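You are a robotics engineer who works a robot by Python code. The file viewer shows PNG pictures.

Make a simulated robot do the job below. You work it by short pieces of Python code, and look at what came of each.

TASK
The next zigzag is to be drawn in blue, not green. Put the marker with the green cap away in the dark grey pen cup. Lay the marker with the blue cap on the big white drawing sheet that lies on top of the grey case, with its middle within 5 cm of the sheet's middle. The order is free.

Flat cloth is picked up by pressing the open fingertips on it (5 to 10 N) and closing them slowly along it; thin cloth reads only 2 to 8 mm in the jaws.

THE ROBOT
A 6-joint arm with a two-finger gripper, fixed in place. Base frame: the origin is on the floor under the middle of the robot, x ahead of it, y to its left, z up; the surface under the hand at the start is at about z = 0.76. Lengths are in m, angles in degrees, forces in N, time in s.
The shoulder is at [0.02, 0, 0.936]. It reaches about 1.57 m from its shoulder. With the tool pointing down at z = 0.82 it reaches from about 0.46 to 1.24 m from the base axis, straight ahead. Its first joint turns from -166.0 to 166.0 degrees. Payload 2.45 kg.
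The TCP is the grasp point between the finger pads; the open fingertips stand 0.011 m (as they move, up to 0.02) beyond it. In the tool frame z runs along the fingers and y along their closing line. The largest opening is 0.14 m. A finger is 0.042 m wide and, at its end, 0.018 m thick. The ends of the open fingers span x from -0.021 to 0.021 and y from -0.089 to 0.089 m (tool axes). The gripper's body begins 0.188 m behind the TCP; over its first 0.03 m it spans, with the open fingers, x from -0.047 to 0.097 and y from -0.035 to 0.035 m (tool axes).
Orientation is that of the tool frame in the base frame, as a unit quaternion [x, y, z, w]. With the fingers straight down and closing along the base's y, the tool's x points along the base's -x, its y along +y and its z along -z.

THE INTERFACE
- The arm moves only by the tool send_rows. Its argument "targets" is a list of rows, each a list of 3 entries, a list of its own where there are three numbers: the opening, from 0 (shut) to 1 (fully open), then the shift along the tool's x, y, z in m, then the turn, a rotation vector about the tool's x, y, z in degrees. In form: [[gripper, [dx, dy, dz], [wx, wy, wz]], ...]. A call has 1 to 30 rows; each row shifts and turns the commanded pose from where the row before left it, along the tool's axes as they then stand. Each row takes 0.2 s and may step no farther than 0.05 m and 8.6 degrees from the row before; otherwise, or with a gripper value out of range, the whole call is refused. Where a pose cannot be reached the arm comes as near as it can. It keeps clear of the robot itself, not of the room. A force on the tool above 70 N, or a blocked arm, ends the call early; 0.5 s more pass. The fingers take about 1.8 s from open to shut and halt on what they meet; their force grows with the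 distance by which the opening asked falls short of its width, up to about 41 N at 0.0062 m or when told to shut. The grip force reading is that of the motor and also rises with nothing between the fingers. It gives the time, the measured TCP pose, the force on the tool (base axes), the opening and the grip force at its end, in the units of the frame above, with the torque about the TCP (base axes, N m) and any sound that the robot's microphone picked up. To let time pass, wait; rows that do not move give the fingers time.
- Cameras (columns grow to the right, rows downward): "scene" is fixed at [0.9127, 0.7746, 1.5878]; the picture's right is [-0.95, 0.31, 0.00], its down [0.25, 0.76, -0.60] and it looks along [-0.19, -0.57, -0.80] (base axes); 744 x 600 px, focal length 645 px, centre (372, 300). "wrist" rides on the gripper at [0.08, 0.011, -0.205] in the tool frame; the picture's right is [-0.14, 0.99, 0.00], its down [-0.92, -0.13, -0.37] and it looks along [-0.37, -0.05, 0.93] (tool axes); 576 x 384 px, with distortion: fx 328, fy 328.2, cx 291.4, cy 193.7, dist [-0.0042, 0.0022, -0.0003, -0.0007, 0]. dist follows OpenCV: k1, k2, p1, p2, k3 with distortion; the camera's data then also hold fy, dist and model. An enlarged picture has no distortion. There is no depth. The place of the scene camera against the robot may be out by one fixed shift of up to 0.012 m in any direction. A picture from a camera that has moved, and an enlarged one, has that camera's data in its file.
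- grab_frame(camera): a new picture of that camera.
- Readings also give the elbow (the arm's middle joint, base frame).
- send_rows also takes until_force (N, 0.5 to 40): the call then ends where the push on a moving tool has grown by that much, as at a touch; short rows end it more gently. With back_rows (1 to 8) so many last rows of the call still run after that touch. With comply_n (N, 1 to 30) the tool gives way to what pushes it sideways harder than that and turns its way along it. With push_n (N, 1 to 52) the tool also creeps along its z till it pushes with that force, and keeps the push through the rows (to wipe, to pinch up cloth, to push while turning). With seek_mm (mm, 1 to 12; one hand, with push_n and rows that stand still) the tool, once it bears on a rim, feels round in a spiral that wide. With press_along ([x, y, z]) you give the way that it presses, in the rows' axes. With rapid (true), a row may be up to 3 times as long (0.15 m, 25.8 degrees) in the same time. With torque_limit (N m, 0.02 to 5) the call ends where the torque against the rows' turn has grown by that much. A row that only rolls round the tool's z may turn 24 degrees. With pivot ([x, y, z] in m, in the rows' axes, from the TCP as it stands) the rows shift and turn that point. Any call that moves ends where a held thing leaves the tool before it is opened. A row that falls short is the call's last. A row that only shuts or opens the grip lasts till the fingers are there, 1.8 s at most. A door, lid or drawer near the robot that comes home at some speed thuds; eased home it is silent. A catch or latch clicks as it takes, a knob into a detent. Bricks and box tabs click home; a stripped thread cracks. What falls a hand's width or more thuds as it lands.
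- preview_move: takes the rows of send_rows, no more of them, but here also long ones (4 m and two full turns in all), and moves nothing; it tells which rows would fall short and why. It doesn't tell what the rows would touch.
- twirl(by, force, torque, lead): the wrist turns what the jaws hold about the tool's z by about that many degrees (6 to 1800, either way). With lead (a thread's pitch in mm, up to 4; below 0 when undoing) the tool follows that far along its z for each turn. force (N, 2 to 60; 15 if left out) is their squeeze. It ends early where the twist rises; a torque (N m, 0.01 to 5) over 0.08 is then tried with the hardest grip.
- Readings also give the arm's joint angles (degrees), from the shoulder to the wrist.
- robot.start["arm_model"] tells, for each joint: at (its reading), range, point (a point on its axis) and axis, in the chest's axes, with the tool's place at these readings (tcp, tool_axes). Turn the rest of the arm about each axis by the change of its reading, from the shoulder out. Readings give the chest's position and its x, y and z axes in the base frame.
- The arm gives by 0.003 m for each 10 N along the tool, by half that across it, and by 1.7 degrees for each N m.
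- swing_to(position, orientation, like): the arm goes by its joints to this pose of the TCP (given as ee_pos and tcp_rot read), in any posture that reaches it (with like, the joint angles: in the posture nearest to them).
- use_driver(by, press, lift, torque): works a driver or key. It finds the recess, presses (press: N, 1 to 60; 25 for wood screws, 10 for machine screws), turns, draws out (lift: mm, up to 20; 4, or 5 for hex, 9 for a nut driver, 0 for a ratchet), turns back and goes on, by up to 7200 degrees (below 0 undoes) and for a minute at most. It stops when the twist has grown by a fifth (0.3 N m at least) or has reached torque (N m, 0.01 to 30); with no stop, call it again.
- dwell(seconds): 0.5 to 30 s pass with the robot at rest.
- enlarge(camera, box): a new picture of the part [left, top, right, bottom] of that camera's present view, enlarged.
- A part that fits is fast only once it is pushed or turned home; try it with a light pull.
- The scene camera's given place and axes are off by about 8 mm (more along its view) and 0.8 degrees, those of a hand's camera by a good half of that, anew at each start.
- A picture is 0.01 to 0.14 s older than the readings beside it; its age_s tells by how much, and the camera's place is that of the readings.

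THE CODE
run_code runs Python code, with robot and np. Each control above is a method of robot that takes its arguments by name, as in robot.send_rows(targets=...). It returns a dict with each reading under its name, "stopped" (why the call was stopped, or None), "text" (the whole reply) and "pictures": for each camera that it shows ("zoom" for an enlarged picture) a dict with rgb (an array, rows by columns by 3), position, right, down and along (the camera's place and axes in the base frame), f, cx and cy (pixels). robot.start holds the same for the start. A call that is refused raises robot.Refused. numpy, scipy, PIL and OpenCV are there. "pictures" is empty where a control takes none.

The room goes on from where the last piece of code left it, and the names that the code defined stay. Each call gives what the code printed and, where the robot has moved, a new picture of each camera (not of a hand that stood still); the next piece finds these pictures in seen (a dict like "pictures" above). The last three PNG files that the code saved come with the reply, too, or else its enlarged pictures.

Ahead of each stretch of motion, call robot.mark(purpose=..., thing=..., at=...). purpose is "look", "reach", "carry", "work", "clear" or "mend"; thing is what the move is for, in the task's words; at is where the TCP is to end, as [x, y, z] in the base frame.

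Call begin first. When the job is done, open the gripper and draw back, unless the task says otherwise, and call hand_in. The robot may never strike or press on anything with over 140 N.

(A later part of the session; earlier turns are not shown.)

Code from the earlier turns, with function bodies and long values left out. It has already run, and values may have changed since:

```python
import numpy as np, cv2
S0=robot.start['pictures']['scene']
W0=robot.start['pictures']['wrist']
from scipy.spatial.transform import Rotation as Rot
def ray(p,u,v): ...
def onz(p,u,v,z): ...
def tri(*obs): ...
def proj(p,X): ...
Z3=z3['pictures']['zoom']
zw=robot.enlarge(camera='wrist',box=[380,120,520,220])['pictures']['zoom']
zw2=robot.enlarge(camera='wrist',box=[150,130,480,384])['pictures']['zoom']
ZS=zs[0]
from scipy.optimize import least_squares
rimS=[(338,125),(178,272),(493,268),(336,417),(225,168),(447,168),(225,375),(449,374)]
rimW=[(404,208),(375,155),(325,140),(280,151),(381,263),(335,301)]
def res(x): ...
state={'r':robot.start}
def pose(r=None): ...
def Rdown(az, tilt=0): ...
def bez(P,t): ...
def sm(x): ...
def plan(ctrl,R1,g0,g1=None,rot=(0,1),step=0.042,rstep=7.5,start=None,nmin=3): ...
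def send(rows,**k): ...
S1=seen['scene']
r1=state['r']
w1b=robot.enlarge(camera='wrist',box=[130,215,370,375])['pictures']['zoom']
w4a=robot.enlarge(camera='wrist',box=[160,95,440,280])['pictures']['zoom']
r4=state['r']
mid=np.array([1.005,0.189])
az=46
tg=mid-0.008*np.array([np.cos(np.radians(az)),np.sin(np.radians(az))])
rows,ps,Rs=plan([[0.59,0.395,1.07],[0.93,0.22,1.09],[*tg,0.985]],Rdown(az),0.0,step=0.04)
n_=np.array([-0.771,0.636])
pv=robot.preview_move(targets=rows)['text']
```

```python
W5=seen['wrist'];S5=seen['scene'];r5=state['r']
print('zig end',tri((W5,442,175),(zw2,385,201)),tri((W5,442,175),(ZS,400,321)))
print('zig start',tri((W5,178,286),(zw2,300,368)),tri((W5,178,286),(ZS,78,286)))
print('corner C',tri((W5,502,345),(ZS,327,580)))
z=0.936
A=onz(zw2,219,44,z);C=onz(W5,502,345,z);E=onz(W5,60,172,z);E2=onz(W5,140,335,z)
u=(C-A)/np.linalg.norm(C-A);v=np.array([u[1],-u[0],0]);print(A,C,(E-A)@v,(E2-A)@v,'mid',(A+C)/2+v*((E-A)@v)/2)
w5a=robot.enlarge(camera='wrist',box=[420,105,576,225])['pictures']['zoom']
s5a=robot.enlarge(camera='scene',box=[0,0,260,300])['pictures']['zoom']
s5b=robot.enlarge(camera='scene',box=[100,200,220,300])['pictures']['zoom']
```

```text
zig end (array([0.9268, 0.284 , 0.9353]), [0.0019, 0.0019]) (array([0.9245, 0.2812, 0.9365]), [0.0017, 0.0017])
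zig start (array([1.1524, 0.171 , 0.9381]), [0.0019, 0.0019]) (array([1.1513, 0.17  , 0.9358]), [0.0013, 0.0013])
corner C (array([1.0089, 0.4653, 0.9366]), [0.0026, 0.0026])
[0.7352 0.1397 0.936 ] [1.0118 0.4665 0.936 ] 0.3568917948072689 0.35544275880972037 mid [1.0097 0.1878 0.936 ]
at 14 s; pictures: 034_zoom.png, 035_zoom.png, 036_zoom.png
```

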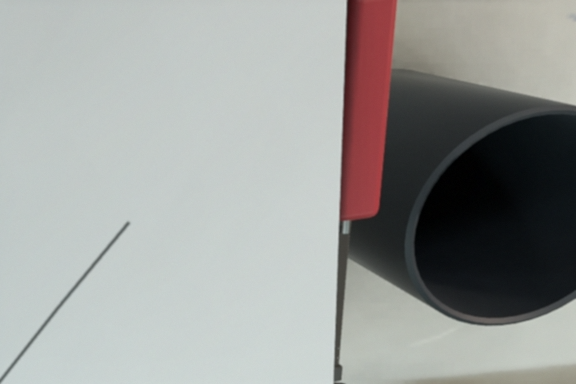

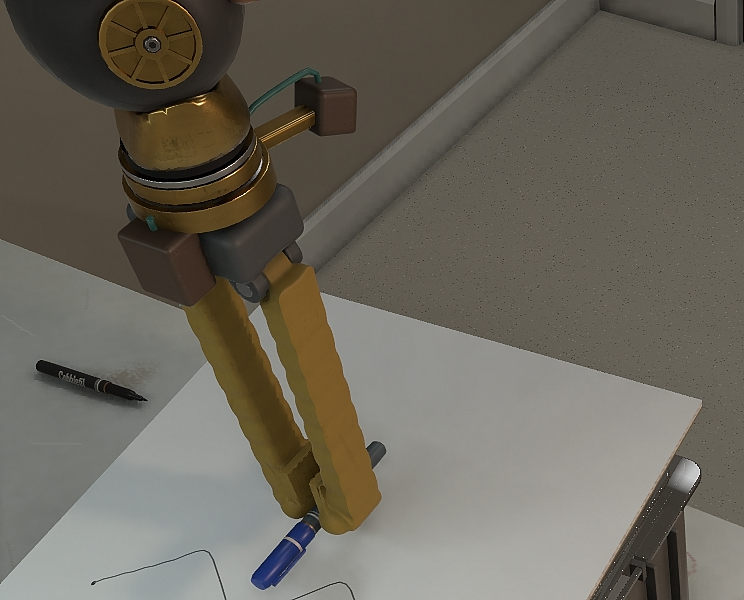

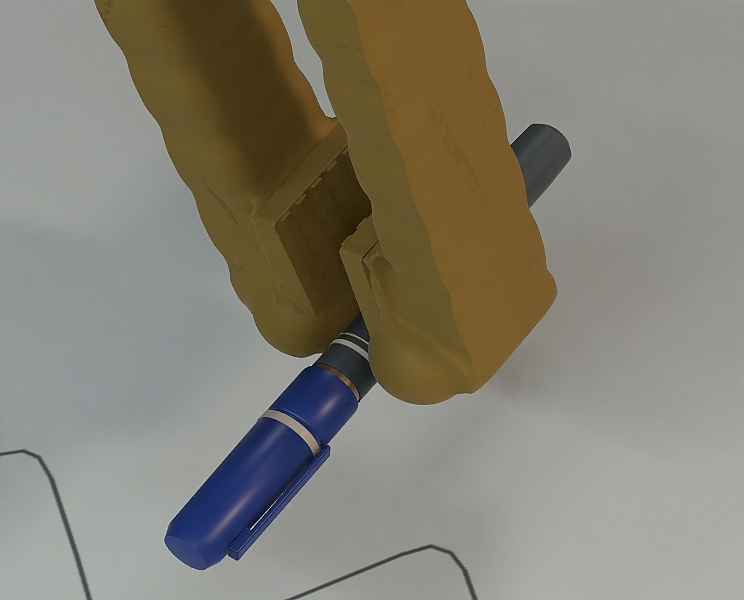

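```python
robot.mark(purpose='carry',thing='marker with the blue cap',at=[1.001,0.184,0.953])
r=send([[0.0,[0,0,d],[0,0,0]] for d in [0.005]*4+[0.003]+[0.0015]*14],until_force=2.0)
```

```text
clock: 16.6
ee_pos: [0.9996, 0.1841, 0.9546]
tcp_rot: [-0.394, 0.919, 0.001, -0.001]
wrist_force: [-0.8, 0.2, 1.3]
ft_torque: [-0.01, -0.03, -0.03]
grip_width: 0.0103
grip_force: 40.7
joint angles: [-10.6, 38.7, 0.0, 74.9, 0.1, 66.5, -35.7]
elbow: [0.487, 0.0899, 1.454]
joints allow a turn about the tool's z of: [200.0, -130.0]
chest position: [-0.0002, 0.0002, 0.9367]
chest axes: [[1.0, 0.0004, -0.0001], [-0.0004, 1.0, 0.0], [0.0001, 0.0, 1.0]]
stopped in row 12: the force on the tool changed by as much as was asked; the commanded pose now lies on the row's line, as far along as the tool got
at 17 s; pictures: scene, wrist
```

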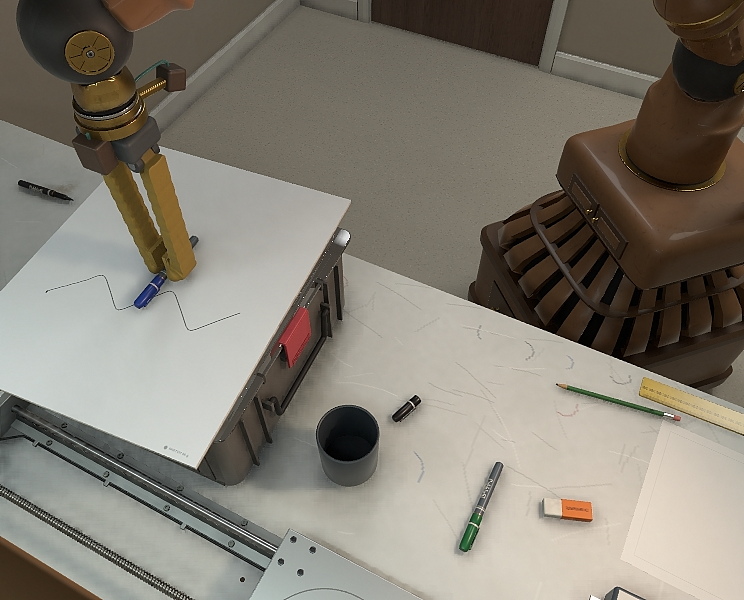

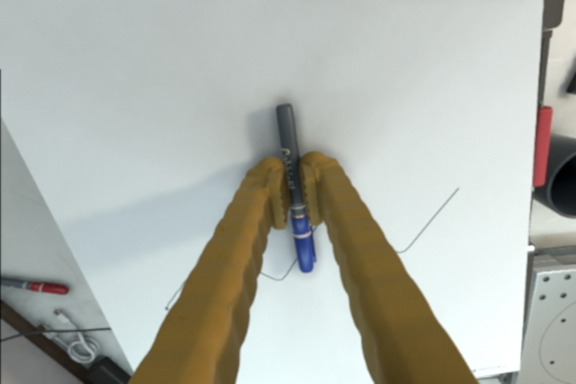

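```python
am=robot.start['arm_model'];chest=np.array(robot.start['chest position'])
def fk(q,pts=False):
    Rt=Rot.identity();t=np.zeros(3);P=[]
    for i in range(7):
        a=np.array(am['axis'][i]);c=np.array(am['point'][i]);P.append(Rt.apply(c)+t+chest)
        Ri=Rot.from_rotvec(a*np.radians(q[i]-am['at'][i]))
        t=t+Rt.apply(c-Ri.apply(c));Rt=Rt*Ri
    out=(Rt.apply(am['tcp'])+t+chest,Rt*Rot.from_matrix(np.array(am['tool_axes']).T))
    return out+(np.array(P),) if pts else out
def ik(p,R,q0):
    idx=[0,1,3,4,5,6]
    def f(x):
        q=np.zeros(7);q[idx]=x;pp,RR=fk(q);return np.r_[pp-p,0.3*(RR*R.inv()).as_rotvec()]
    s=least_squares(f,np.array(q0)[idx]);q=np.zeros(7);q[idx]=s.x;return q
print(fk(state['r']['joint angles'])[0])
gt=onz(w1b,442,126,0.767);ge=onz(w1b,418,354,0.767);print(gt,ge,np.linalg.norm(ge-gt))
ug=(ge-gt)/np.linalg.norm(ge-gt);azg=np.degrees(np.arctan2(ug[1],ug[0]));gg=gt+0.014*ug;print(azg,gg)
pg=np.array([gg[0],gg[1],0.781]);qg=ik(pg,Rdown(azg),state['r']['joint angles']);print(qg)
np.set_printoptions(precision=3,linewidth=150)
for azc in (100,115,130):
    rows,ps,Rs=plan([[gg[0],gg[1],0.98],[0.75,0.47,1.01],[0.83,0.45,1.0]],Rdown(azc,72),0,start=(pg,Rdown(azg)),rot=(0.1,1))
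    q=qg;print(azc,len(rows))
    for i in range(len(ps)):
        q=ik(ps[i],Rs[i],q)
        if i%4==0 or i==len(ps)-1: print(q.round(0))
    q=ik(np.array([0.83,0.45,0.875]),Rs[-1],q);print(q.round(0),fk(q,True)[2][[3,5]])
print('plate corner',tri((S0,290,528),(W0,492,217)),tri((S0,290,528),(W5,521,257)))
rimW5=[(405,245),(420,193),(470,137),(560,107),(430,296),(490,326),(550,314)]
def res(x,sets):
    return [np.linalg.norm(onz(p,u,v,x[2])[:2]-x[:2])-x[3] for p,pts in sets for u,v in pts]
np.set_printoptions(precision=4)
for sets in ([(Z3,rimS),(zw,rimW),(w5a,rimW5)],[(zw,rimW),(w5a,rimW5)],[(Z3,rimS),(w5a,rimW5)]):
    s=least_squares(res,[0.83,0.44,0.85,0.04],args=(sets,));print(s.x,np.abs(s.fun).max())
```

```text
[1.0005 0.1842 0.9572]
[0.6484 0.5098 0.767 ] [0.743  0.6014 0.767 ] 0.13176202979052878
44.095724677751015 [0.6584 0.5195 0.767 ]
[-39.1152  34.0369   0.     105.7823  -0.0058  40.1892  -4.9733]
100 20
[-39.  34.   0. 106.  -0.  40.  -5.]
[-39.  32.   0. 103.  -2.  47.  -5.]
[-42.  35.   0.  90. -13.  72.  -9.]
[-45.  42.   0.  78. -28.  96. -23.]
[-46.  48.   0.  72. -46. 106. -40.]
[-45.  51.   0.  71. -55. 108. -47.]
[-45.  56.   0.  73. -53. 103. -41.] [[0.453 0.429 1.285]
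 [0.777 0.75  0.974]]
115 22
[-39.  34.   0. 106.  -0.  40.  -5.]
[-39.  32.   0. 104.  -1.  45.  -5.]
[-43.  34.   0.  94. -13.  66.  -9.]
[-46.  38.   0.  84. -28.  85. -21.]
[-48.  42.   0.  81. -46.  95. -36.]
[-47.  45.   0.  82. -61.  95. -46.]
[-47.  45.   0.  82. -62.  95. -48.]
[-47.  52.   0.  84. -62.  91. -40.] [[0.415 0.421 1.335]
 [0.701 0.726 0.974]]
130 23
[-39.  34.   0. 106.  -0.  40.  -5.]
[-39.  32.   0. 104.  -1.  45.  -5.]
[-43.  33.   0.  96. -14.  62.  -8.]
[-47.  36.   0.  89. -30.  79. -20.]
[-50.  38.   0.  89. -49.  85. -34.]
[-49.  39.   0.  93. -67.  84. -44.]
[-48.  40.   0.  93. -71.  83. -46.]
[-48.  47.   0.  95. -73.  81. -38.] [[0.384 0.405 1.38 ]
 [0.634 0.683 0.974]]
plate corner (array([0.93 , 0.521, 0.829]), [0.0003, 0.0003]) (array([0.932, 0.518, 0.818]), [0.0017, 0.0017])
[0.8354 0.4388 0.8504 0.04  ] 0.002636861602166446
[0.8365 0.44   0.8485 0.0401] 0.0021169986206042504
[0.8349 0.4384 0.8493 0.0397] 0.002278155653447904
at 17 s; pictures: none, as the robot has not moved
```

```python
p,R=pose()
robot.mark(purpose='clear',thing='marker with the blue cap',at=[float(p[0]),float(p[1]),0.985])
r=send([[0.32,[0,0,0],[0,0,0]]]+[[0.32,[0,0,-d],[0,0,0]] for d in (0.005,0.011,0.014)])
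W6=r['pictures'].get('wrist');r6=r
robot.mark(purpose='reach',thing='marker with the green cap',at=[float(gg[0]),float(gg[1]),0.781])
rows,ps,Rs=plan([[0.96,0.22,1.06],[gg[0]+0.01,gg[1]-0.012,1.07],[gg[0],gg[1]-0.002,0.84]],Rdown(azg),0.32,step=0.042)
print([(round(float((q[:2]-[0.735,0.139])@n_),3),round(float(q[2]),3)) for q in ps])
r=send(rows)
W7=r['pictures']['wrist'];r7=r
w7a=robot.enlarge(camera='wrist',box=[170,125,430,300])['pictures']['zoom']
```

```text
clock: 18.8
ee_pos: [0.9985, 0.185, 0.9837]
tcp_rot: [-0.394, 0.919, 0.0, -0.002]
wrist_force: [0.5, -0.6, 0.1]
ft_torque: [-0.03, -0.01, -0.01]
grip_width: 0.0443
grip_force: 0.2
joint angles: [-10.6, 37.9, 0.0, 73.4, 0.1, 68.9, -35.6]
elbow: [0.4784, 0.0866, 1.4575]
joints allow a turn about the tool's z of: [200.0, -130.0]
chest position: [-0.0002, 0.0002, 0.9367]
chest axes: [[1.0, 0.0004, -0.0001], [-0.0004, 1.0, 0.0], [0.0001, 0.0, 1.0]]
[(-0.174, 0.984), (-0.17, 0.989), (-0.153, 1.002), (-0.122, 1.016), (-0.082, 1.025), (-0.041, 1.031), (0.001, 1.032), (0.042, 1.031), (0.083, 1.026), (0.123, 1.017), (0.163, 1.005), (0.2, 0.987), (0.234, 0.965), (0.264, 0.935), (0.285, 0.9), (0.296, 0.867), (0.299, 0.847), (0.3, 0.84)]
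clock: 22.7
ee_pos: [0.6622, 0.5172, 0.8411]
tcp_rot: [-0.373, 0.928, -0.001, 0.001]
wrist_force: [0.0, -0.1, 0.1]
ft_torque: [0.0, -0.05, -0.01]
grip_width: 0.0443
grip_force: 0.1
joint angles: [-38.9, 30.8, 0.0, 103.8, 0.0, 45.4, -5.0]
elbow: [0.3316, 0.2515, 1.514]
joints allow a turn about the tool's z of: [170.0, -160.0]
chest position: [-0.0002, 0.0002, 0.9367]
chest axes: [[1.0, 0.0004, -0.0001], [-0.0004, 1.0, -0.0001], [0.0001, 0.0001, 1.0]]
Traceback (most recent call last):
  File "code15", line 10, in <module>
    W7=r['pictures']['wrist'];r7=r
       ~~~~~~~~~~~~~^^^^^^^^^
KeyError: 'wrist'
at 23 s; pictures: scene, wrist
```

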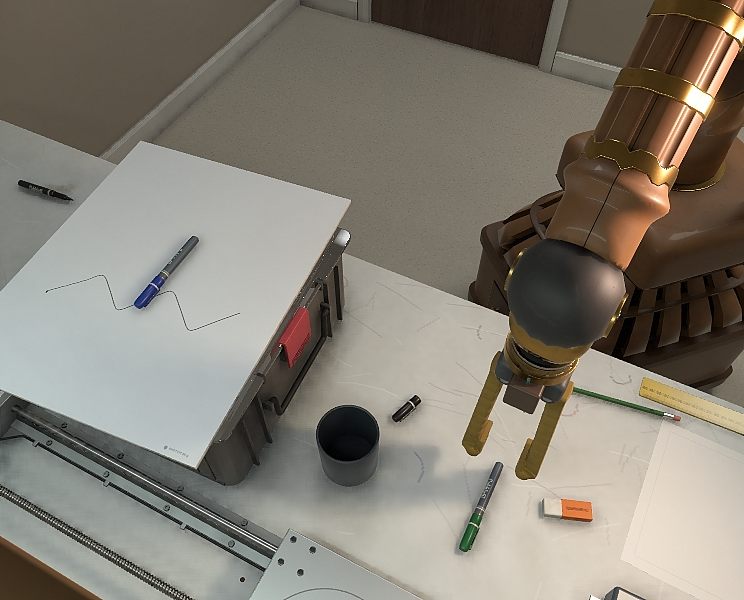

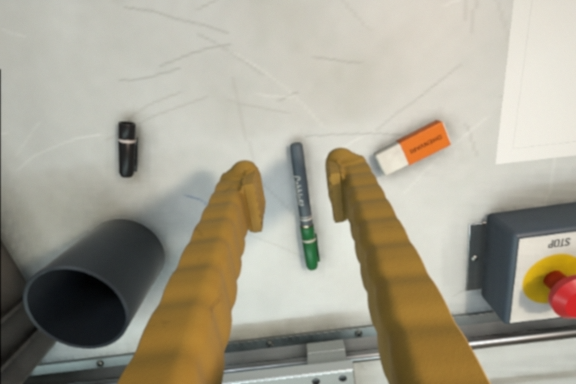

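```python
W7=seen['wrist'];S7=seen['scene'];r7=state['r']
w7a=robot.enlarge(camera='wrist',box=[190,125,430,285])['pictures']['zoom']
w7b=robot.enlarge(camera='wrist',box=[0,205,225,355])['pictures']['zoom']
w7c=robot.enlarge(camera='wrist',box=[366,190,576,330])['pictures']['zoom']
```

```text
at 23 s; pictures: 042_zoom.png, 043_zoom.png, 044_zoom.png
```

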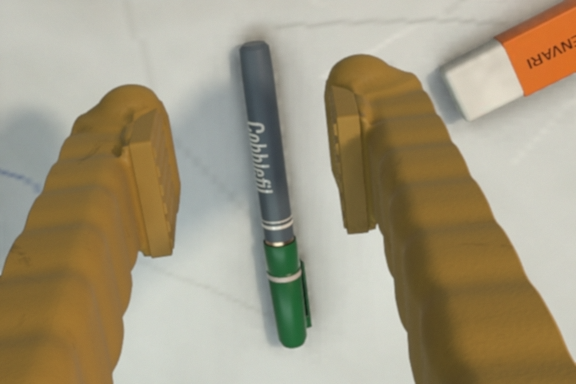

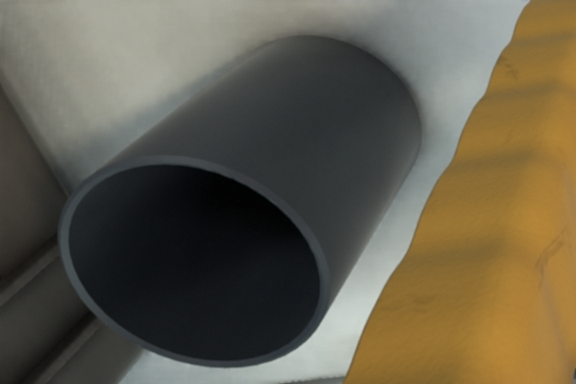

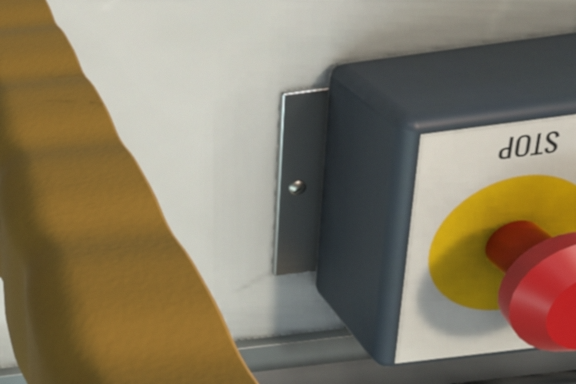

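```python
s7a=robot.enlarge(camera='scene',box=[560,500,684,600])['pictures']['zoom']
s7b=robot.enlarge(camera='scene',box=[100,220,230,325])['pictures']['zoom']
```

```text
at 23 s; pictures: 045_zoom.png, 046_zoom.png
```

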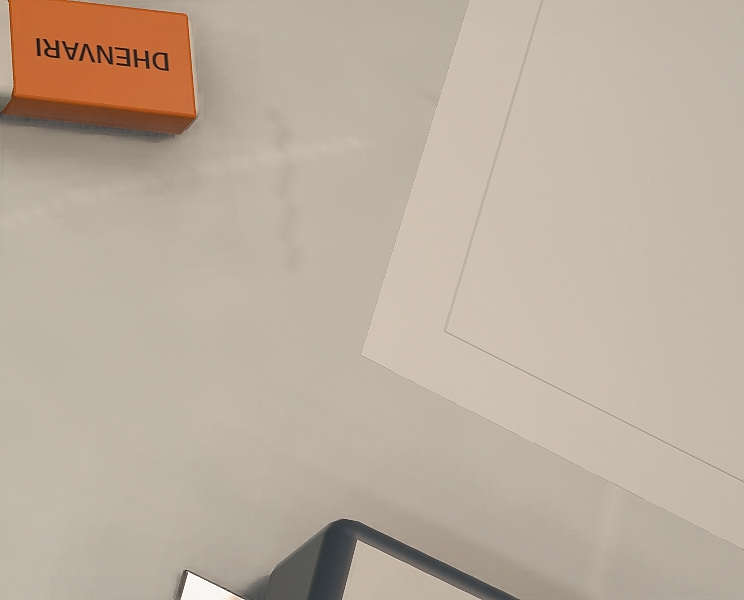

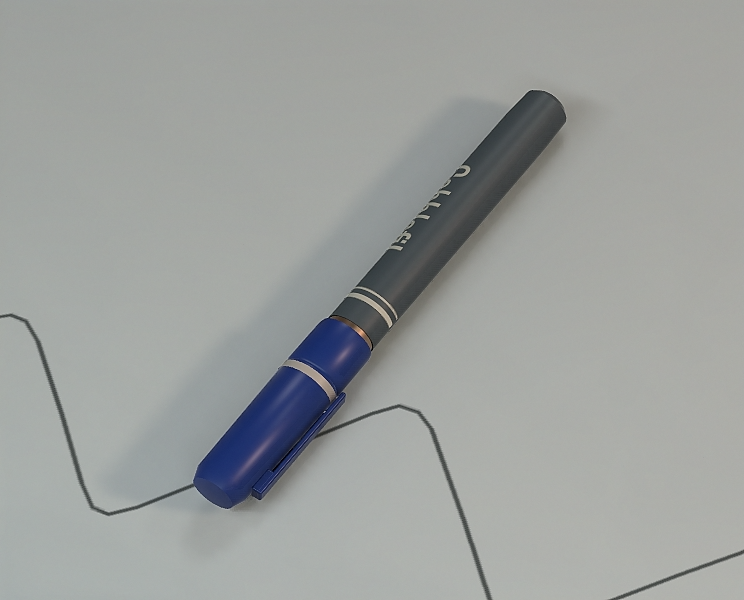

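```python
X,e=tri((w7c,421,134),(s7a,357,541));print('box top corner',X,e)
zb=X[2]-0.004
cb=onz(w7c,512,245,zb);print('button base',cb)
o,d=ray(W7,574,298)
for z in (0.83,0.84,0.85,0.86,0.87): print(z,onz(W7,574,298,z))
rimW7=[(58,235),(80,186),(160,156),(250,178),(310,230),(330,285),(305,340),(230,367),(150,351),(85,301)]
for sets in ([(Z3,rimS),(zw,rimW),(w5a,rimW5),(w7b,rimW7)],[(zw,rimW),(w5a,rimW5),(w7b,rimW7)],[(w7b,rimW7),(w5a,rimW5)]):
    s=least_squares(res,[0.83,0.44,0.85,0.04],args=(sets,));print(s.x,np.abs(s.fun).max())
gt=onz(w7a,254,43,0.767);ge=onz(w7a,295,346,0.767);print(gt,ge,np.linalg.norm(ge-gt))
ug=(ge-gt)/np.linalg.norm(ge-gt);azg=np.degrees(np.arctan2(ug[1],ug[0]));print(azg)
print('eraser',(onz(w7a,445,70,0.767)-gt)@np.array([-ug[1],ug[0],0]),(onz(w7a,445,70,0.767)-gt)@ug)
# blue marker as held, in tool frame (camera offset check)
p4,R4=pose(r4)
for uv in((255,21),(301,365),(232,128),(318,118)):
    print(R4.inv().apply(onz(w4a,*uv,p4[2]-(0.014 if uv[1] in(21,365) else 0.011))-p4))
bt=onz(s7b,548,104,0.945);be=onz(s7b,213,492,0.945);print('blue mid',(bt+be)/2,np.linalg.norm(bt-be),'sheet mid',(onz(ZS,235,35,0.939)+onz(ZS,327,580,0.939))/2)
# hand geometry: box on the -x side and wrist ball
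p5,R5=pose(r5);p1,R1=pose(r1);p7,R7=pose(r7)
def intool(pic,p,R):
    q=dict(pic);q['position']=R.inv().apply(pic['position']-p)
    for k in('right','down','along'):q[k]=R.inv().apply(pic[k])
    return q
print('box',tri((intool(S5,p5,R5),82,131),(intool(S1,p1,R1),548,290),(intool(S7,p7,R7),523,397)))
print('ball',tri((intool(S1,p1,R1),582,188),(intool(S7,p7,R7),566,295)), 53/644.6*((p1+[0,0,0.32]-S1['position'])@S1['along']))
```

```text
box top corner [0.5946 0.6987 0.8106] [0.0002, 0.0002]
button base [0.6043 0.7586 0.8066]
0.83 [0.605  0.7594 0.83  ]
0.84 [0.6046 0.746  0.84  ]
0.85 [0.6043 0.7325 0.85  ]
0.86 [0.6039 0.7191 0.86  ]
0.87 [0.6035 0.7057 0.87  ]
[0.8347 0.4393 0.8477 0.0397] 0.00376888239679863
[0.836  0.4404 0.8462 0.0398] 0.0032691952742416944
[0.8353 0.4395 0.8461 0.0394] 0.002557415971446521
[0.646  0.5092 0.767 ] [0.7401 0.5995 0.767 ] 0.1304483268449517
43.85399063318203
eraser 0.06772034243934295 0.01948545564606546
[0.0582 0.0025 0.0138]
[-0.0722  0.0013  0.0142]
[ 0.0255 -0.0099  0.0109]
[0.025  0.0187 0.0109]
blue mid [0.9981 0.1931 0.945 ] 0.12485215762443323 sheet mid [1.0048 0.191  0.939 ]
box (array([-0.0315,  0.0015, -0.1999]), [0.001, 0.0011, 0.002])
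ball (array([ 0.0023,  0.0026, -0.3186]), [0.0005, 0.0005]) 0.0499205733788396
at 23 s; pictures: none, as the robot has not moved
```

```python
p,R=pose()
gg=gt+0.018*ug-0.002*R.apply([0,1,0]);print(gg)
robot.mark(purpose='reach',thing='marker with the green cap',at=[float(gg[0]),float(gg[1]),0.781])
rows,ps,Rs=plan([[gg[0]+0.001,gg[1],0.82],[gg[0]+0.001,gg[1],0.787]],Rdown(azg),0.32,step=0.02)
r=send(rows)
p,R=pose();d=p[2]-0.7807
r=send([[0.32,[0,0,float(d/4)],[0,0,0]]]*4,until_force=2.0)
w8a=robot.enlarge(camera='wrist',box=[150,135,440,330])['pictures']['zoom']
```

```text
[0.6604 0.5202 0.767 ]
clock: 24.3
ee_pos: [0.6603, 0.5219, 0.7864]
tcp_rot: [-0.373, 0.928, -0.001, 0.001]
wrist_force: [0.5, 1.1, -0.2]
ft_torque: [-0.03, 0.01, -0.01]
grip_width: 0.0443
grip_force: 0.0
joint angles: [-39.2, 33.8, 0.0, 105.2, 0.0, 40.9, -4.7]
elbow: [0.3535, 0.2707, 1.4904]
joints allow a turn about the tool's z of: [170.0, -160.0]
chest position: [-0.0002, 0.0002, 0.9367]
chest axes: [[1.0, 0.0004, -0.0001], [-0.0004, 1.0, -0.0001], [0.0001, 0.0001, 1.0]]
clock: 25.4
ee_pos: [0.6616, 0.5219, 0.781]
tcp_rot: [-0.373, 0.928, -0.001, 0.001]
wrist_force: [0.7, -0.3, 0.2]
ft_torque: [0.0, -0.02, 0.01]
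grip_width: 0.0443
grip_force: 0.1
joint angles: [-39.1, 34.2, 0.0, 105.3, 0.1, 40.5, -4.8]
elbow: [0.3515, 0.2688, 1.4901]
joints allow a turn about the tool's z of: [170.0, -160.0]
chest position: [-0.0002, 0.0002, 0.9367]
chest axes: [[1.0, 0.0004, -0.0001], [-0.0004, 1.0, -0.0001], [0.0001, 0.0001, 1.0]]
at 25 s; pictures: scene, wrist, 049_zoom.png
```

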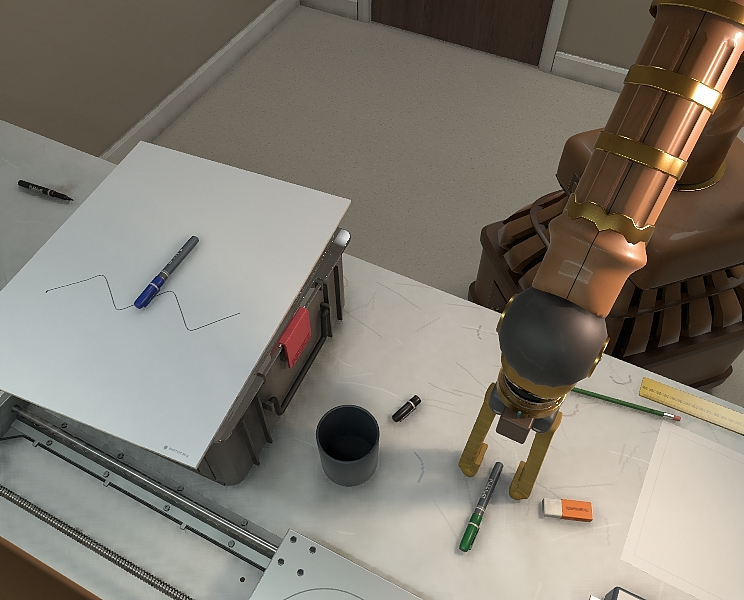

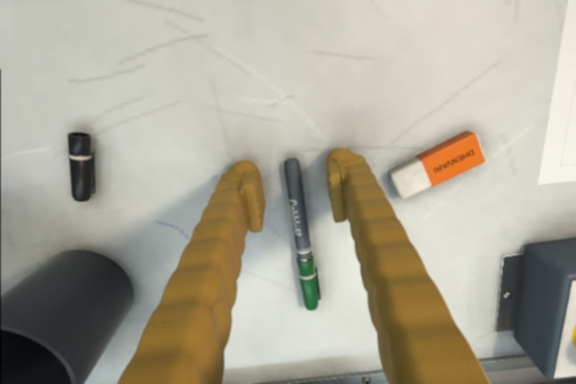

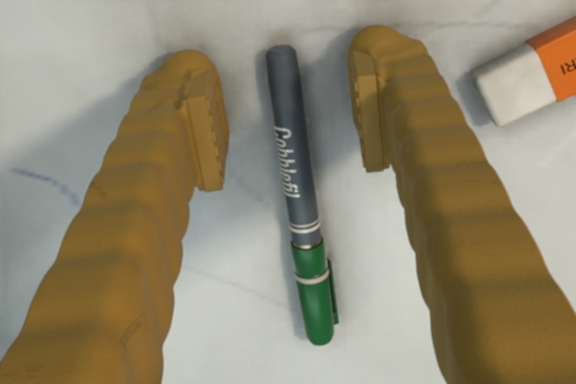

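```python
p,R=pose()
print(R.inv().apply(onz(w8a,281,46,0.767)-p),R.inv().apply(onz(w8a,321,344,0.767)-p))
r=send([[0.0,[0.003,0,0],[0,0,0]],[0.0,[0,0,0],[0,0,0]],[0.0,[0,0,0],[0,0,0]]])
assert 0.008<r['grip_width']<0.014
robot.mark(purpose='carry',thing='marker with the green cap',at=[0.835,0.44,0.88])
r=send([[0.0,[0,0,-d],[0,0,0]] for d in (0.002,0.006,0.010,0.012)])
r9=r
w9a=robot.enlarge(camera='wrist',box=[150,135,440,330])['pictures']['zoom']
s9a=robot.enlarge(camera='scene',box=[420,440,560,560])['pictures']['zoom']
```

```text
[0.0196 0.0025 0.014 ] [-0.1116  0.0014  0.0141]
clock: 26.6
ee_pos: [0.6588, 0.52, 0.7806]
tcp_rot: [-0.373, 0.928, -0.001, 0.001]
wrist_force: [-0.2, -0.6, 0.4]
mean force: [-0.17, -0.1, -0.42]
ft_torque: [0.0, 0.02, 0.0]
grip_width: 0.0095
grip_force: 22.0
joint angles: [-39.1, 33.9, 0.0, 105.8, 0.0, 40.3, -4.7]
elbow: [0.3551, 0.2718, 1.4921]
joints allow a turn about the tool's z of: [170.0, -160.0]
chest position: [-0.0002, 0.0002, 0.9367]
chest axes: [[1.0, 0.0004, -0.0001], [-0.0004, 1.0, -0.0001], [0.0001, 0.0001, 1.0]]
clock: 27.8
ee_pos: [0.6589, 0.5197, 0.8107]
tcp_rot: [-0.373, 0.928, 0.0, 0.001]
wrist_force: [0.4, -0.1, 0.8]
ft_torque: [-0.02, -0.03, 0.03]
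grip_width: 0.0095
grip_force: 41.1
joint angles: [-39.1, 32.3, 0.0, 104.9, 0.0, 42.8, -4.8]
elbow: [0.3391, 0.2613, 1.502]
joints allow a turn about the tool's z of: [170.0, -160.0]
chest position: [-0.0002, 0.0002, 0.9367]
chest axes: [[1.0, 0.0004, -0.0001], [-0.0004, 1.0, -0.0001], [0.0001, 0.0001, 1.0]]
at 28 s; pictures: scene, wrist, 053_zoom.png, 054_zoom.png
```

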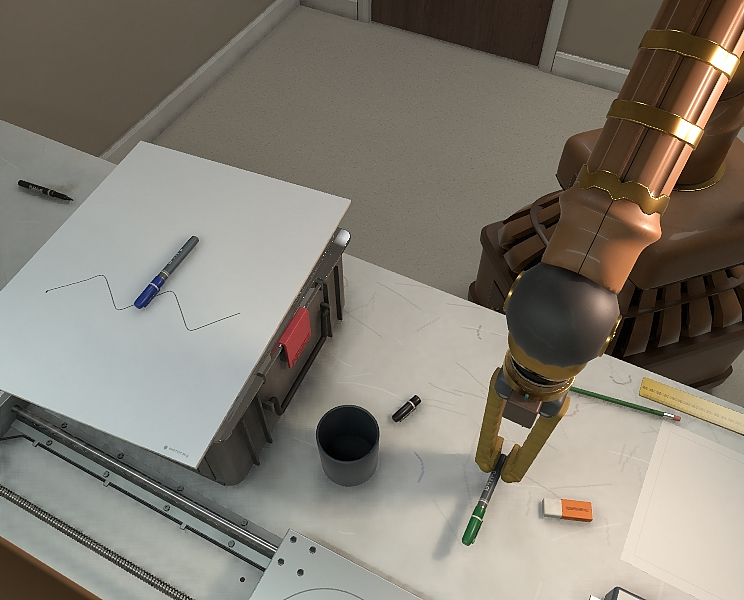

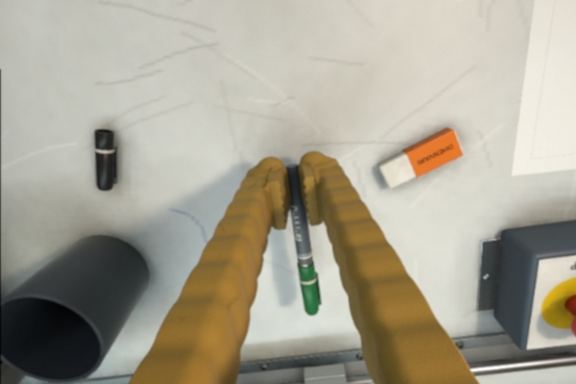

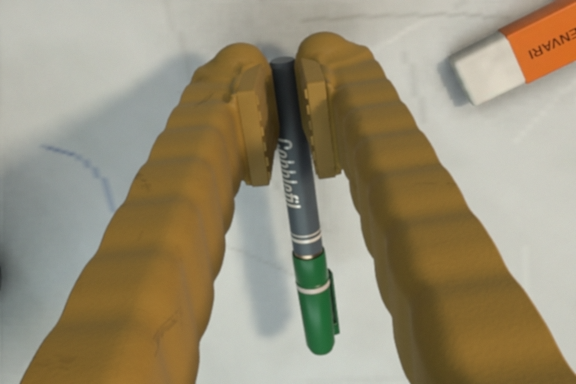

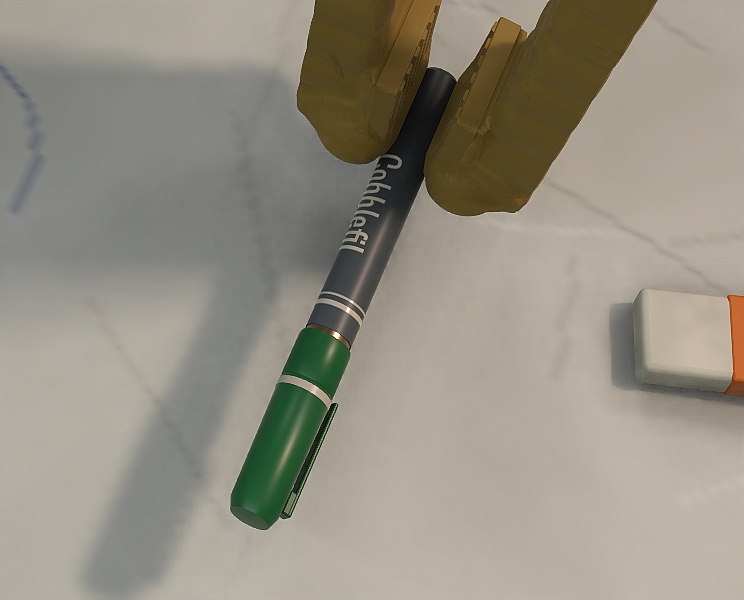

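```python
cup=np.array([0.8365,0.4395]);azc=112;Rc=Rdown(azc,75)
tipT=np.array([-0.116,0,0.014]);h=np.array([np.cos(np.radians(azc)),np.sin(np.radians(azc))])
tip_pre=np.r_[cup+0.004*h,0.875];ppre=tip_pre-Rc.apply(tipT);print(ppre)
p,R=pose()
rows,ps,Rs=plan([[p[0]+0.005,p[1]-0.005,0.96],[0.77,0.45,1.03],ppre],Rc,0.0,rstep=6.5)
q=state['r']['joint angles']
for a,b in zip(ps,Rs):
    q=ik(a,b,q);t=a+b.apply(tipT)
    print(a.round(3),'tip',t.round(3),'dcup',round(float(np.linalg.norm(t[:2]-cup)),3),'dcase',round(float((t[:2]-[0.735,0.139])@n_),3),q.round(0))
print(robot.preview_move(targets=rows)['text'])
pf=ppre-[0,0,0.11]
print('box low',pf+Rc.apply([-0.05,0,-0.2]),'ball',pf+Rc.apply([0,0,-0.32]),ik(pf,Rc,q))
```

```text
[0.8412 0.4279 0.9907]
[0.659 0.52  0.811] tip [0.743 0.6   0.797] dcup 0.186 dcase 0.287 [-39.  32.   0. 105.  -0.  43.  -5.]
[0.659 0.52  0.814] tip [0.742 0.601 0.799] dcup 0.187 dcase 0.288 [-39.  32.   0. 104.  -1.  44.  -5.]
[0.66  0.519 0.824] tip [0.74  0.602 0.805] dcup 0.189 dcase 0.291 [-40.  33.   0. 103.  -3.  47.  -4.]
[0.661 0.518 0.841] tip [0.737 0.603 0.814] dcup 0.192 dcase 0.294 [-41.  33.   0. 100.  -6.  53.  -5.]
[0.665 0.516 0.86 ] tip [0.734 0.603 0.825] dcup 0.193 dcase 0.296 [-42.  34.   0.  97.  -9.  59.  -6.]
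[0.669 0.513 0.879] tip [0.733 0.601 0.836] dcup 0.192 dcase 0.295 [-43.  34.   0.  94. -13.  65.  -7.]
[0.676 0.509 0.898] tip [0.732 0.597 0.846] dcup 0.188 dcase 0.293 [-43.  35.   0.  91. -16.  71.  -9.]
[0.683 0.504 0.916] tip [0.734 0.59  0.855] dcup 0.183 dcase 0.288 [-44.  36.   0.  88. -19.  76. -12.]
[0.693 0.499 0.933] tip [0.736 0.582 0.864] dcup 0.175 dcase 0.281 [-45.  37.   0.  86. -22.  81. -15.]
[0.703 0.492 0.948] tip [0.741 0.573 0.872] dcup 0.164 dcase 0.271 [-45.  38.   0.  84. -26.  85. -18.]
[0.716 0.485 0.962] tip [0.747 0.561 0.879] dcup 0.151 dcase 0.26 [-46.  39.   0.  82. -30.  89. -21.]
[0.729 0.478 0.975] tip [0.754 0.548 0.885] dcup 0.136 dcase 0.245 [-46.  40.   0.  81. -34.  92. -25.]
[0.744 0.47  0.985] tip [0.763 0.534 0.889] dcup 0.119 dcase 0.229 [-46.  41.   0.  80. -38.  95. -29.]
[0.761 0.462 0.994] tip [0.774 0.518 0.892] dcup 0.1 dcase 0.211 [-46.  42.   0.  79. -42.  96. -33.]
[0.778 0.453 0.999] tip [0.786 0.502 0.893] dcup 0.08 dcase 0.191 [-46.  43.   0.  79. -47.  98. -36.]
[0.796 0.445 1.001] tip [0.799 0.485 0.891] dcup 0.058 dcase 0.17 [-46.  44.   0.  80. -52.  98. -40.]
[0.814 0.437 1.   ] tip [0.814 0.468 0.887] dcup 0.036 dcase 0.148 [-46.  45.   0.  80. -56.  98. -43.]
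[0.83  0.432 0.996] tip [0.826 0.454 0.881] dcup 0.018 dcase 0.13 [-46.  46.   0.  81. -60.  98. -45.]
[0.838 0.429 0.992] tip [0.833 0.446 0.877] dcup 0.007 dcase 0.12 [-45.  47.   0.  81. -63.  98. -46.]
[0.841 0.428 0.991] tip [0.835 0.443 0.875] dcup 0.004 dcase 0.116 [-45.  47.   0.  82. -64.  98. -46.]
every row is in reach
box low [0.764  0.619  0.8841] ball [0.7254 0.7145 0.9635] [-45.3494  52.6477   0.      83.0504 -62.8558  94.717  -40.0491]
at 28 s; pictures: scene, wrist
```

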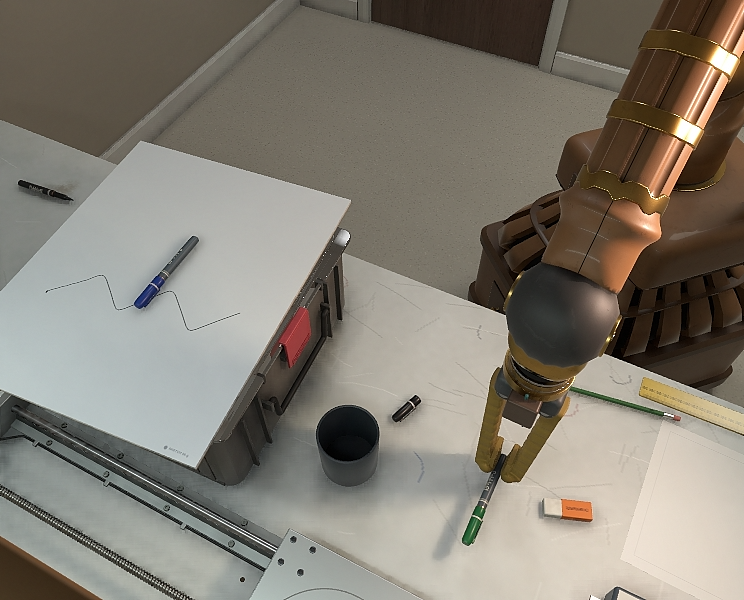

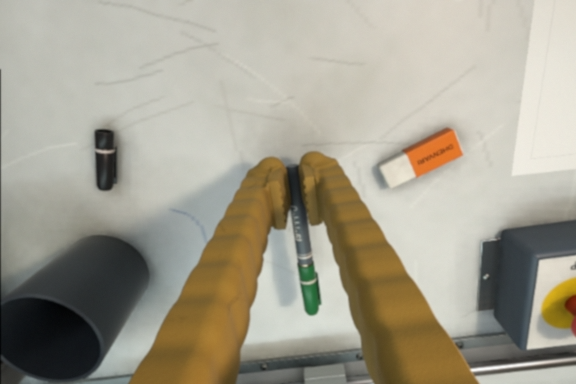

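```python
robot.mark(purpose='carry',thing='marker with the green cap',at=[float(x) for x in pf])
r=send(rows);r10=r
w10a=robot.enlarge(camera='wrist',box=[140,150,480,384])['pictures']['zoom']
s10a=robot.enlarge(camera='scene',box=[270,320,430,495])['pictures']['zoom']
```

```text
clock: 32.1
ee_pos: [0.8424, 0.4283, 0.991]
tcp_rot: [0.658, -0.444, 0.503, 0.342]
wrist_force: [0.1, 0.5, -0.3]
ft_torque: [0.02, -0.03, 0.03]
grip_width: 0.0092
grip_force: 41.0
joint angles: [-45.3, 47.0, 0.0, 81.4, -63.4, 98.0, -46.7]
elbow: [0.4046, 0.3894, 1.3776]
joints allow a turn about the tool's z of: [210.0, -120.0]
chest position: [-0.0002, 0.0002, 0.9367]
chest axes: [[1.0, 0.0004, -0.0001], [-0.0004, 1.0, -0.0001], [0.0001, 0.0001, 1.0]]
at 32 s; pictures: scene, wrist, 059_zoom.png, 060_zoom.png
```

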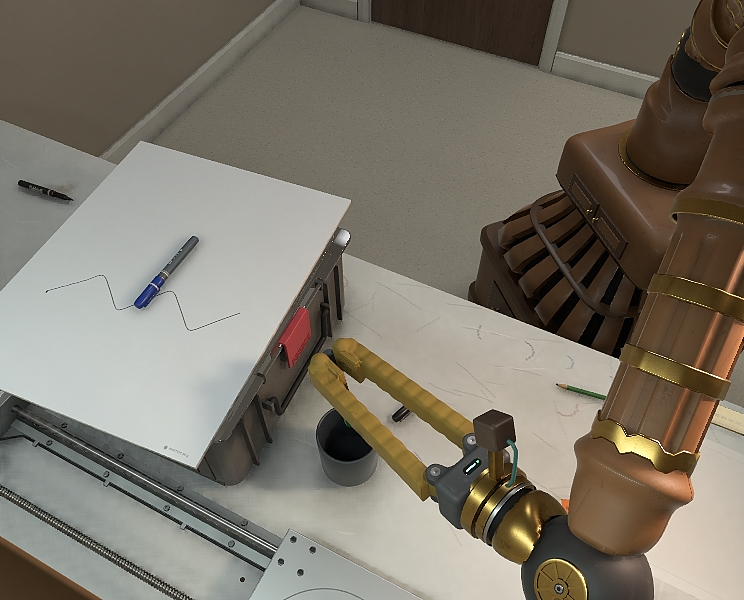

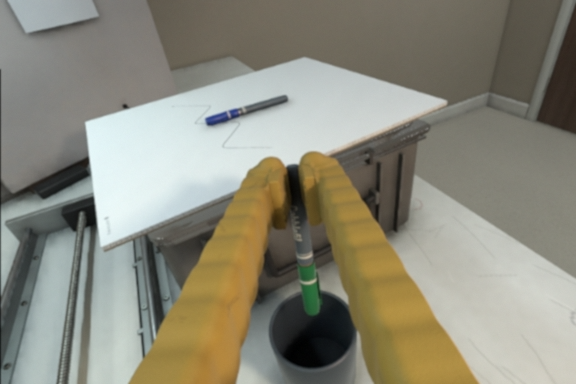

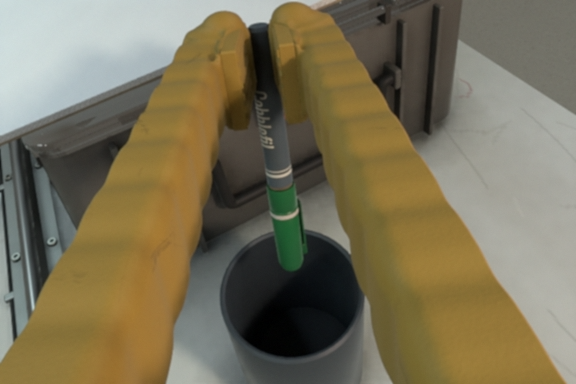

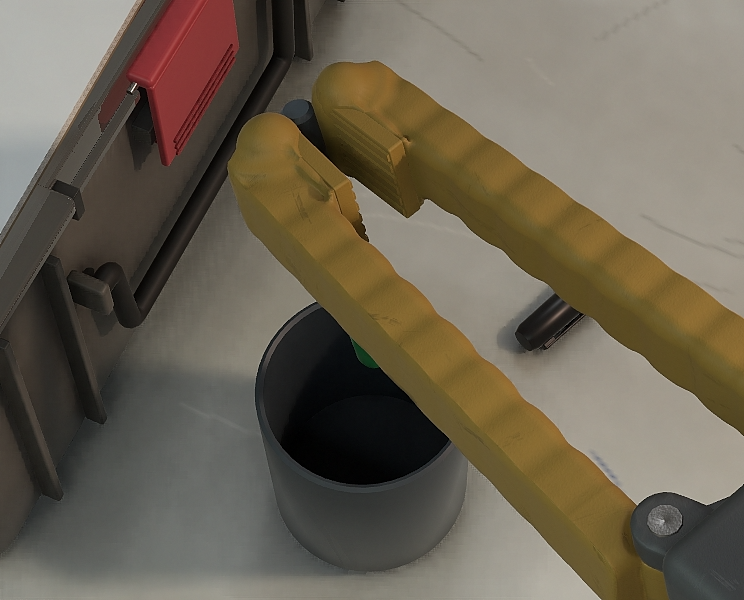

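```python
W10=seen['wrist']
rimW10=[(220,296),(232,259),(262,234),(320,232),(349,252),(363,305),(343,345),(295,364),(250,350),(228,324)]
s=least_squares(res,[0.83,0.44,0.85,0.04],args=([(Z3,rimS),(w10a,rimW10)],));print(s.x,np.abs(s.fun).max())
X,e=tri((w10a,292,265),(s10a,371,355));print('tip',X,e,'offset along h',(X[:2]-s.x[:2])@h,'across',(X[:2]-s.x[:2])@[-h[1],h[0]])
X2,e=tri((w10a,259,28),(s10a,298,110));print('tail',X2,e,np.linalg.norm(X2-X))
p,R=pose();print(p+R.apply(tipT),p+R.apply([0.013,0,0.014]))
cs=np.array([onz(W10,*uv,0.935) for uv in[(86,122),(305,57),(447,101),(102,246)]]);print(cs,cs.mean(0),(onz(W10,206,121,0.941)+onz(W10,288,99,0.941))/2)
```

```text
[0.8349 0.4431 0.8574 0.0386] 0.00163357962018746
tip [0.8318 0.4438 0.8824] [0.0018, 0.0018] offset along h 0.0018728591384729566 across 0.0025981753368808556
tail [0.8435 0.4131 1.0018] [0.0018, 0.0018] 0.12390516082361831
[0.8358 0.4436 0.8754] [0.8487 0.4126 0.9999]
[[ 1.2816  0.2368  0.935 ]
 [ 1.0043 -0.0882  0.935 ]
 [ 0.7365  0.1372  0.935 ]
 [ 1.0142  0.4628  0.935 ]] [1.0092 0.1872 0.935 ] [1.0016 0.1897 0.941 ]
at 32 s; pictures: none, as the robot has not moved
```

```python
p,R=pose()
sh=0.003*h-0.002*np.array([-h[1],h[0]])
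robot.mark(purpose='carry',thing='marker with the green cap',at=[float(p[0]+sh[0]),float(p[1]+sh[1]),0.881])
rows,ps,Rs=plan([p+[*sh,-0.03],p+[*sh,-0.092]],R,0.0,step=0.02)
r=send(rows)
p,R=pose();dn=R.inv().apply([0,0,-1])
r=send([[0.0,[float(x) for x in dn*d],[0,0,0]] for d in [0.004,0.003,0.002]+[0.0015]*10],until_force=1.8)
w11a=robot.enlarge(camera='wrist',box=[160,120,440,320])['pictures']['zoom']
s11a=robot.enlarge(camera='scene',box=[280,370,420,495])['pictures']['zoom']
```

```text
clock: 34.4
ee_pos: [0.8429, 0.4317, 0.8979]
tcp_rot: [0.657, -0.445, 0.503, 0.343]
wrist_force: [0.2, -0.2, 0.1]
ft_torque: [-0.03, -0.01, 0.0]
grip_width: 0.0092
grip_force: 40.9
joint angles: [-45.4, 51.9, 0.0, 82.3, -62.7, 95.5, -41.5]
elbow: [0.4269, 0.4118, 1.3304]
joints allow a turn about the tool's z of: [210.0, -130.0]
chest position: [-0.0002, 0.0002, 0.9367]
chest axes: [[1.0, 0.0004, -0.0001], [-0.0004, 1.0, -0.0002], [0.0001, 0.0002, 1.0]]
clock: 37.3
ee_pos: [0.8429, 0.4318, 0.881]
tcp_rot: [0.657, -0.445, 0.503, 0.343]
wrist_force: [-0.6, 0.0, -1.1]
ft_torque: [0.0, -0.02, 0.03]
grip_width: 0.0092
grip_force: 40.4
joint angles: [-45.3, 52.8, 0.0, 82.3, -62.6, 95.0, -40.6]
elbow: [0.4304, 0.4176, 1.3228]
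joints allow a turn about the tool's z of: [210.0, -130.0]
chest position: [-0.0002, 0.0002, 0.9367]
chest axes: [[1.0, 0.0004, -0.0001], [-0.0004, 1.0, -0.0002], [0.0001, 0.0002, 1.0]]
stopped in row 12: the force on the tool changed by as much as was asked; the commanded pose now lies on the row's line, as far along as the tool got
at 37 s; pictures: scene, wrist, 064_zoom.png, 065_zoom.png
```

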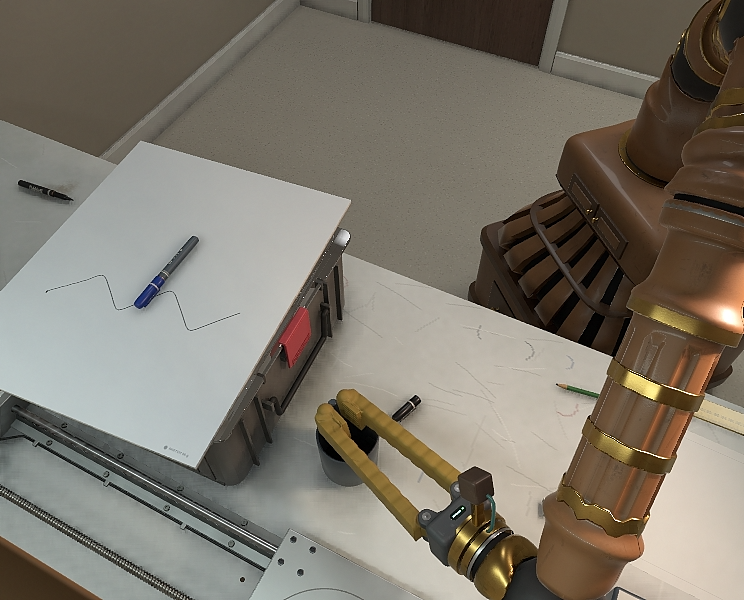

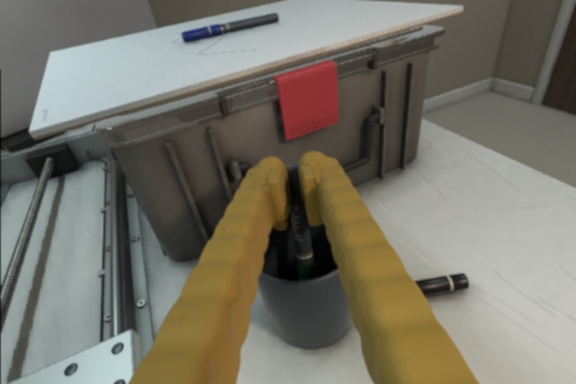

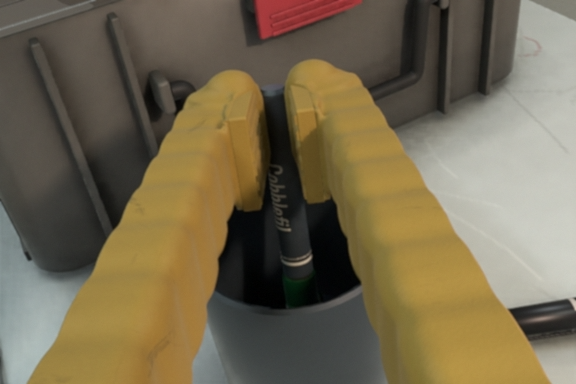

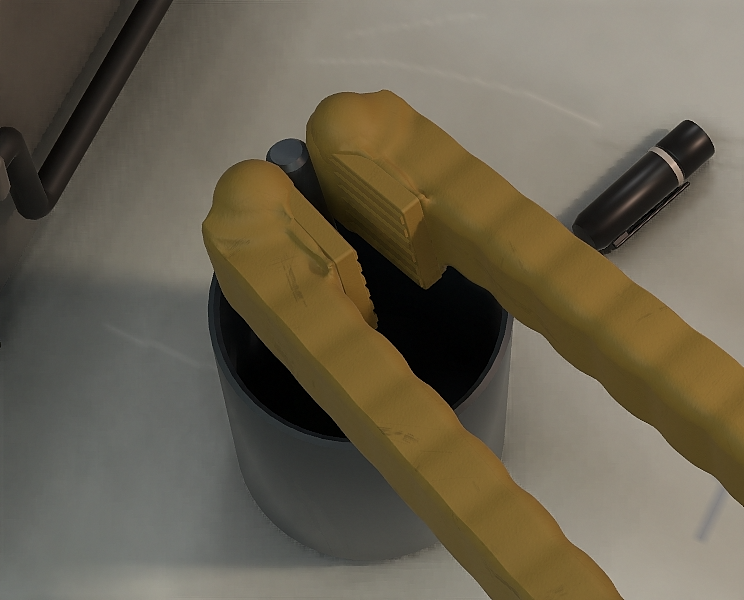

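```python
p,R=pose()
pe=p+np.r_[0.07*h,0.13]
robot.mark(purpose='clear',thing='marker with the green cap',at=[float(x) for x in pe])
rows,ps,Rs=plan([p+np.r_[0.04*h,0.035],pe],R,0.3,step=0.03)
for rw in rows[3:]: rw[0]=0.6
r=send([[0.3,[0,0,0],[0,0,0]]]+rows)
w12a=robot.enlarge(camera='wrist',box=[170,210,430,384])['pictures']['zoom']
s12a=robot.enlarge(camera='scene',box=[280,380,430,500])['pictures']['zoom']
```

```text
clock: 40.3
ee_pos: [0.8175, 0.4944, 1.0117]
tcp_rot: [0.66, -0.445, 0.5, 0.34]
wrist_force: [-0.2, -1.0, 0.3]
ft_torque: [0.02, 0.0, -0.02]
grip_width: 0.0844
grip_force: 0.0
joint angles: [-48.9, 48.2, 0.0, 75.9, -61.5, 102.2, -49.3]
elbow: [0.3844, 0.4171, 1.3664]
joints allow a turn about the tool's z of: [220.0, -120.0]
chest position: [-0.0002, 0.0003, 0.9367]
chest axes: [[1.0, 0.0004, -0.0001], [-0.0004, 1.0, -0.0002], [0.0001, 0.0002, 1.0]]
at 40 s; pictures: scene, wrist, 068_zoom.png, 069_zoom.png
```

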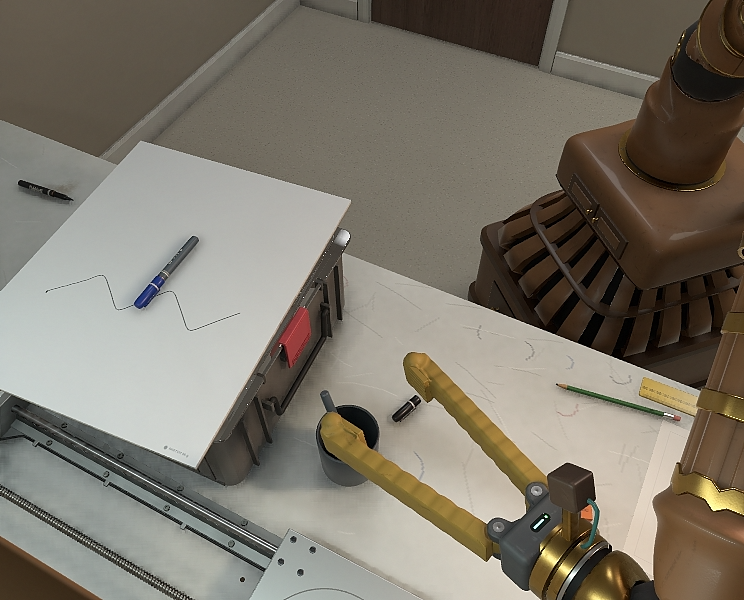

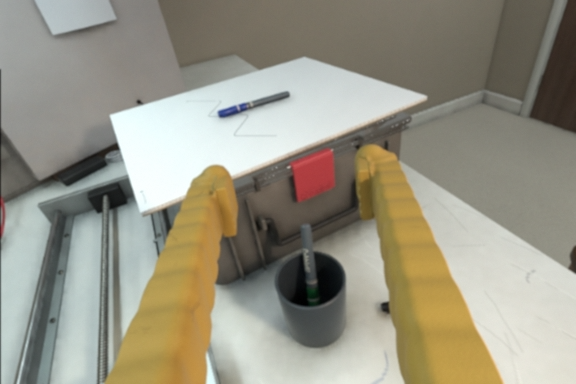

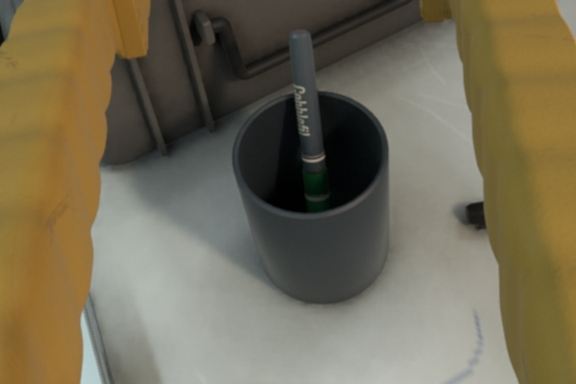

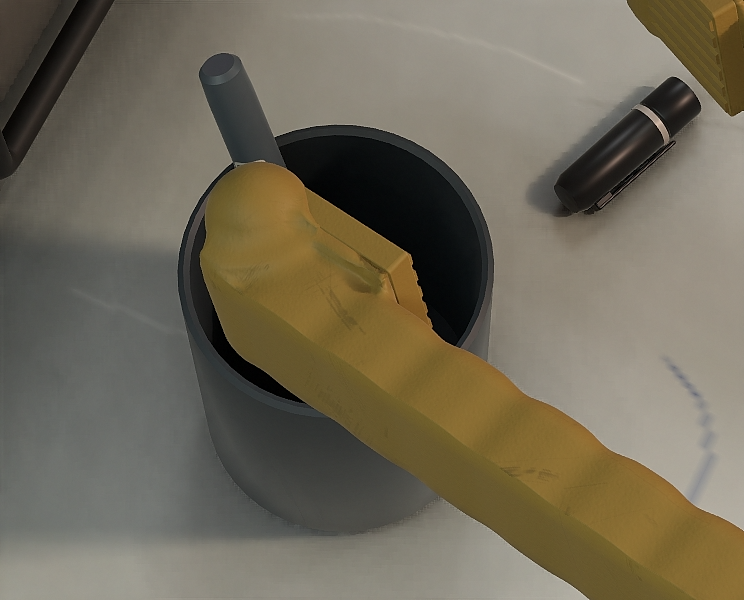

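Request:
hand_in()

```text
Handed in.
```

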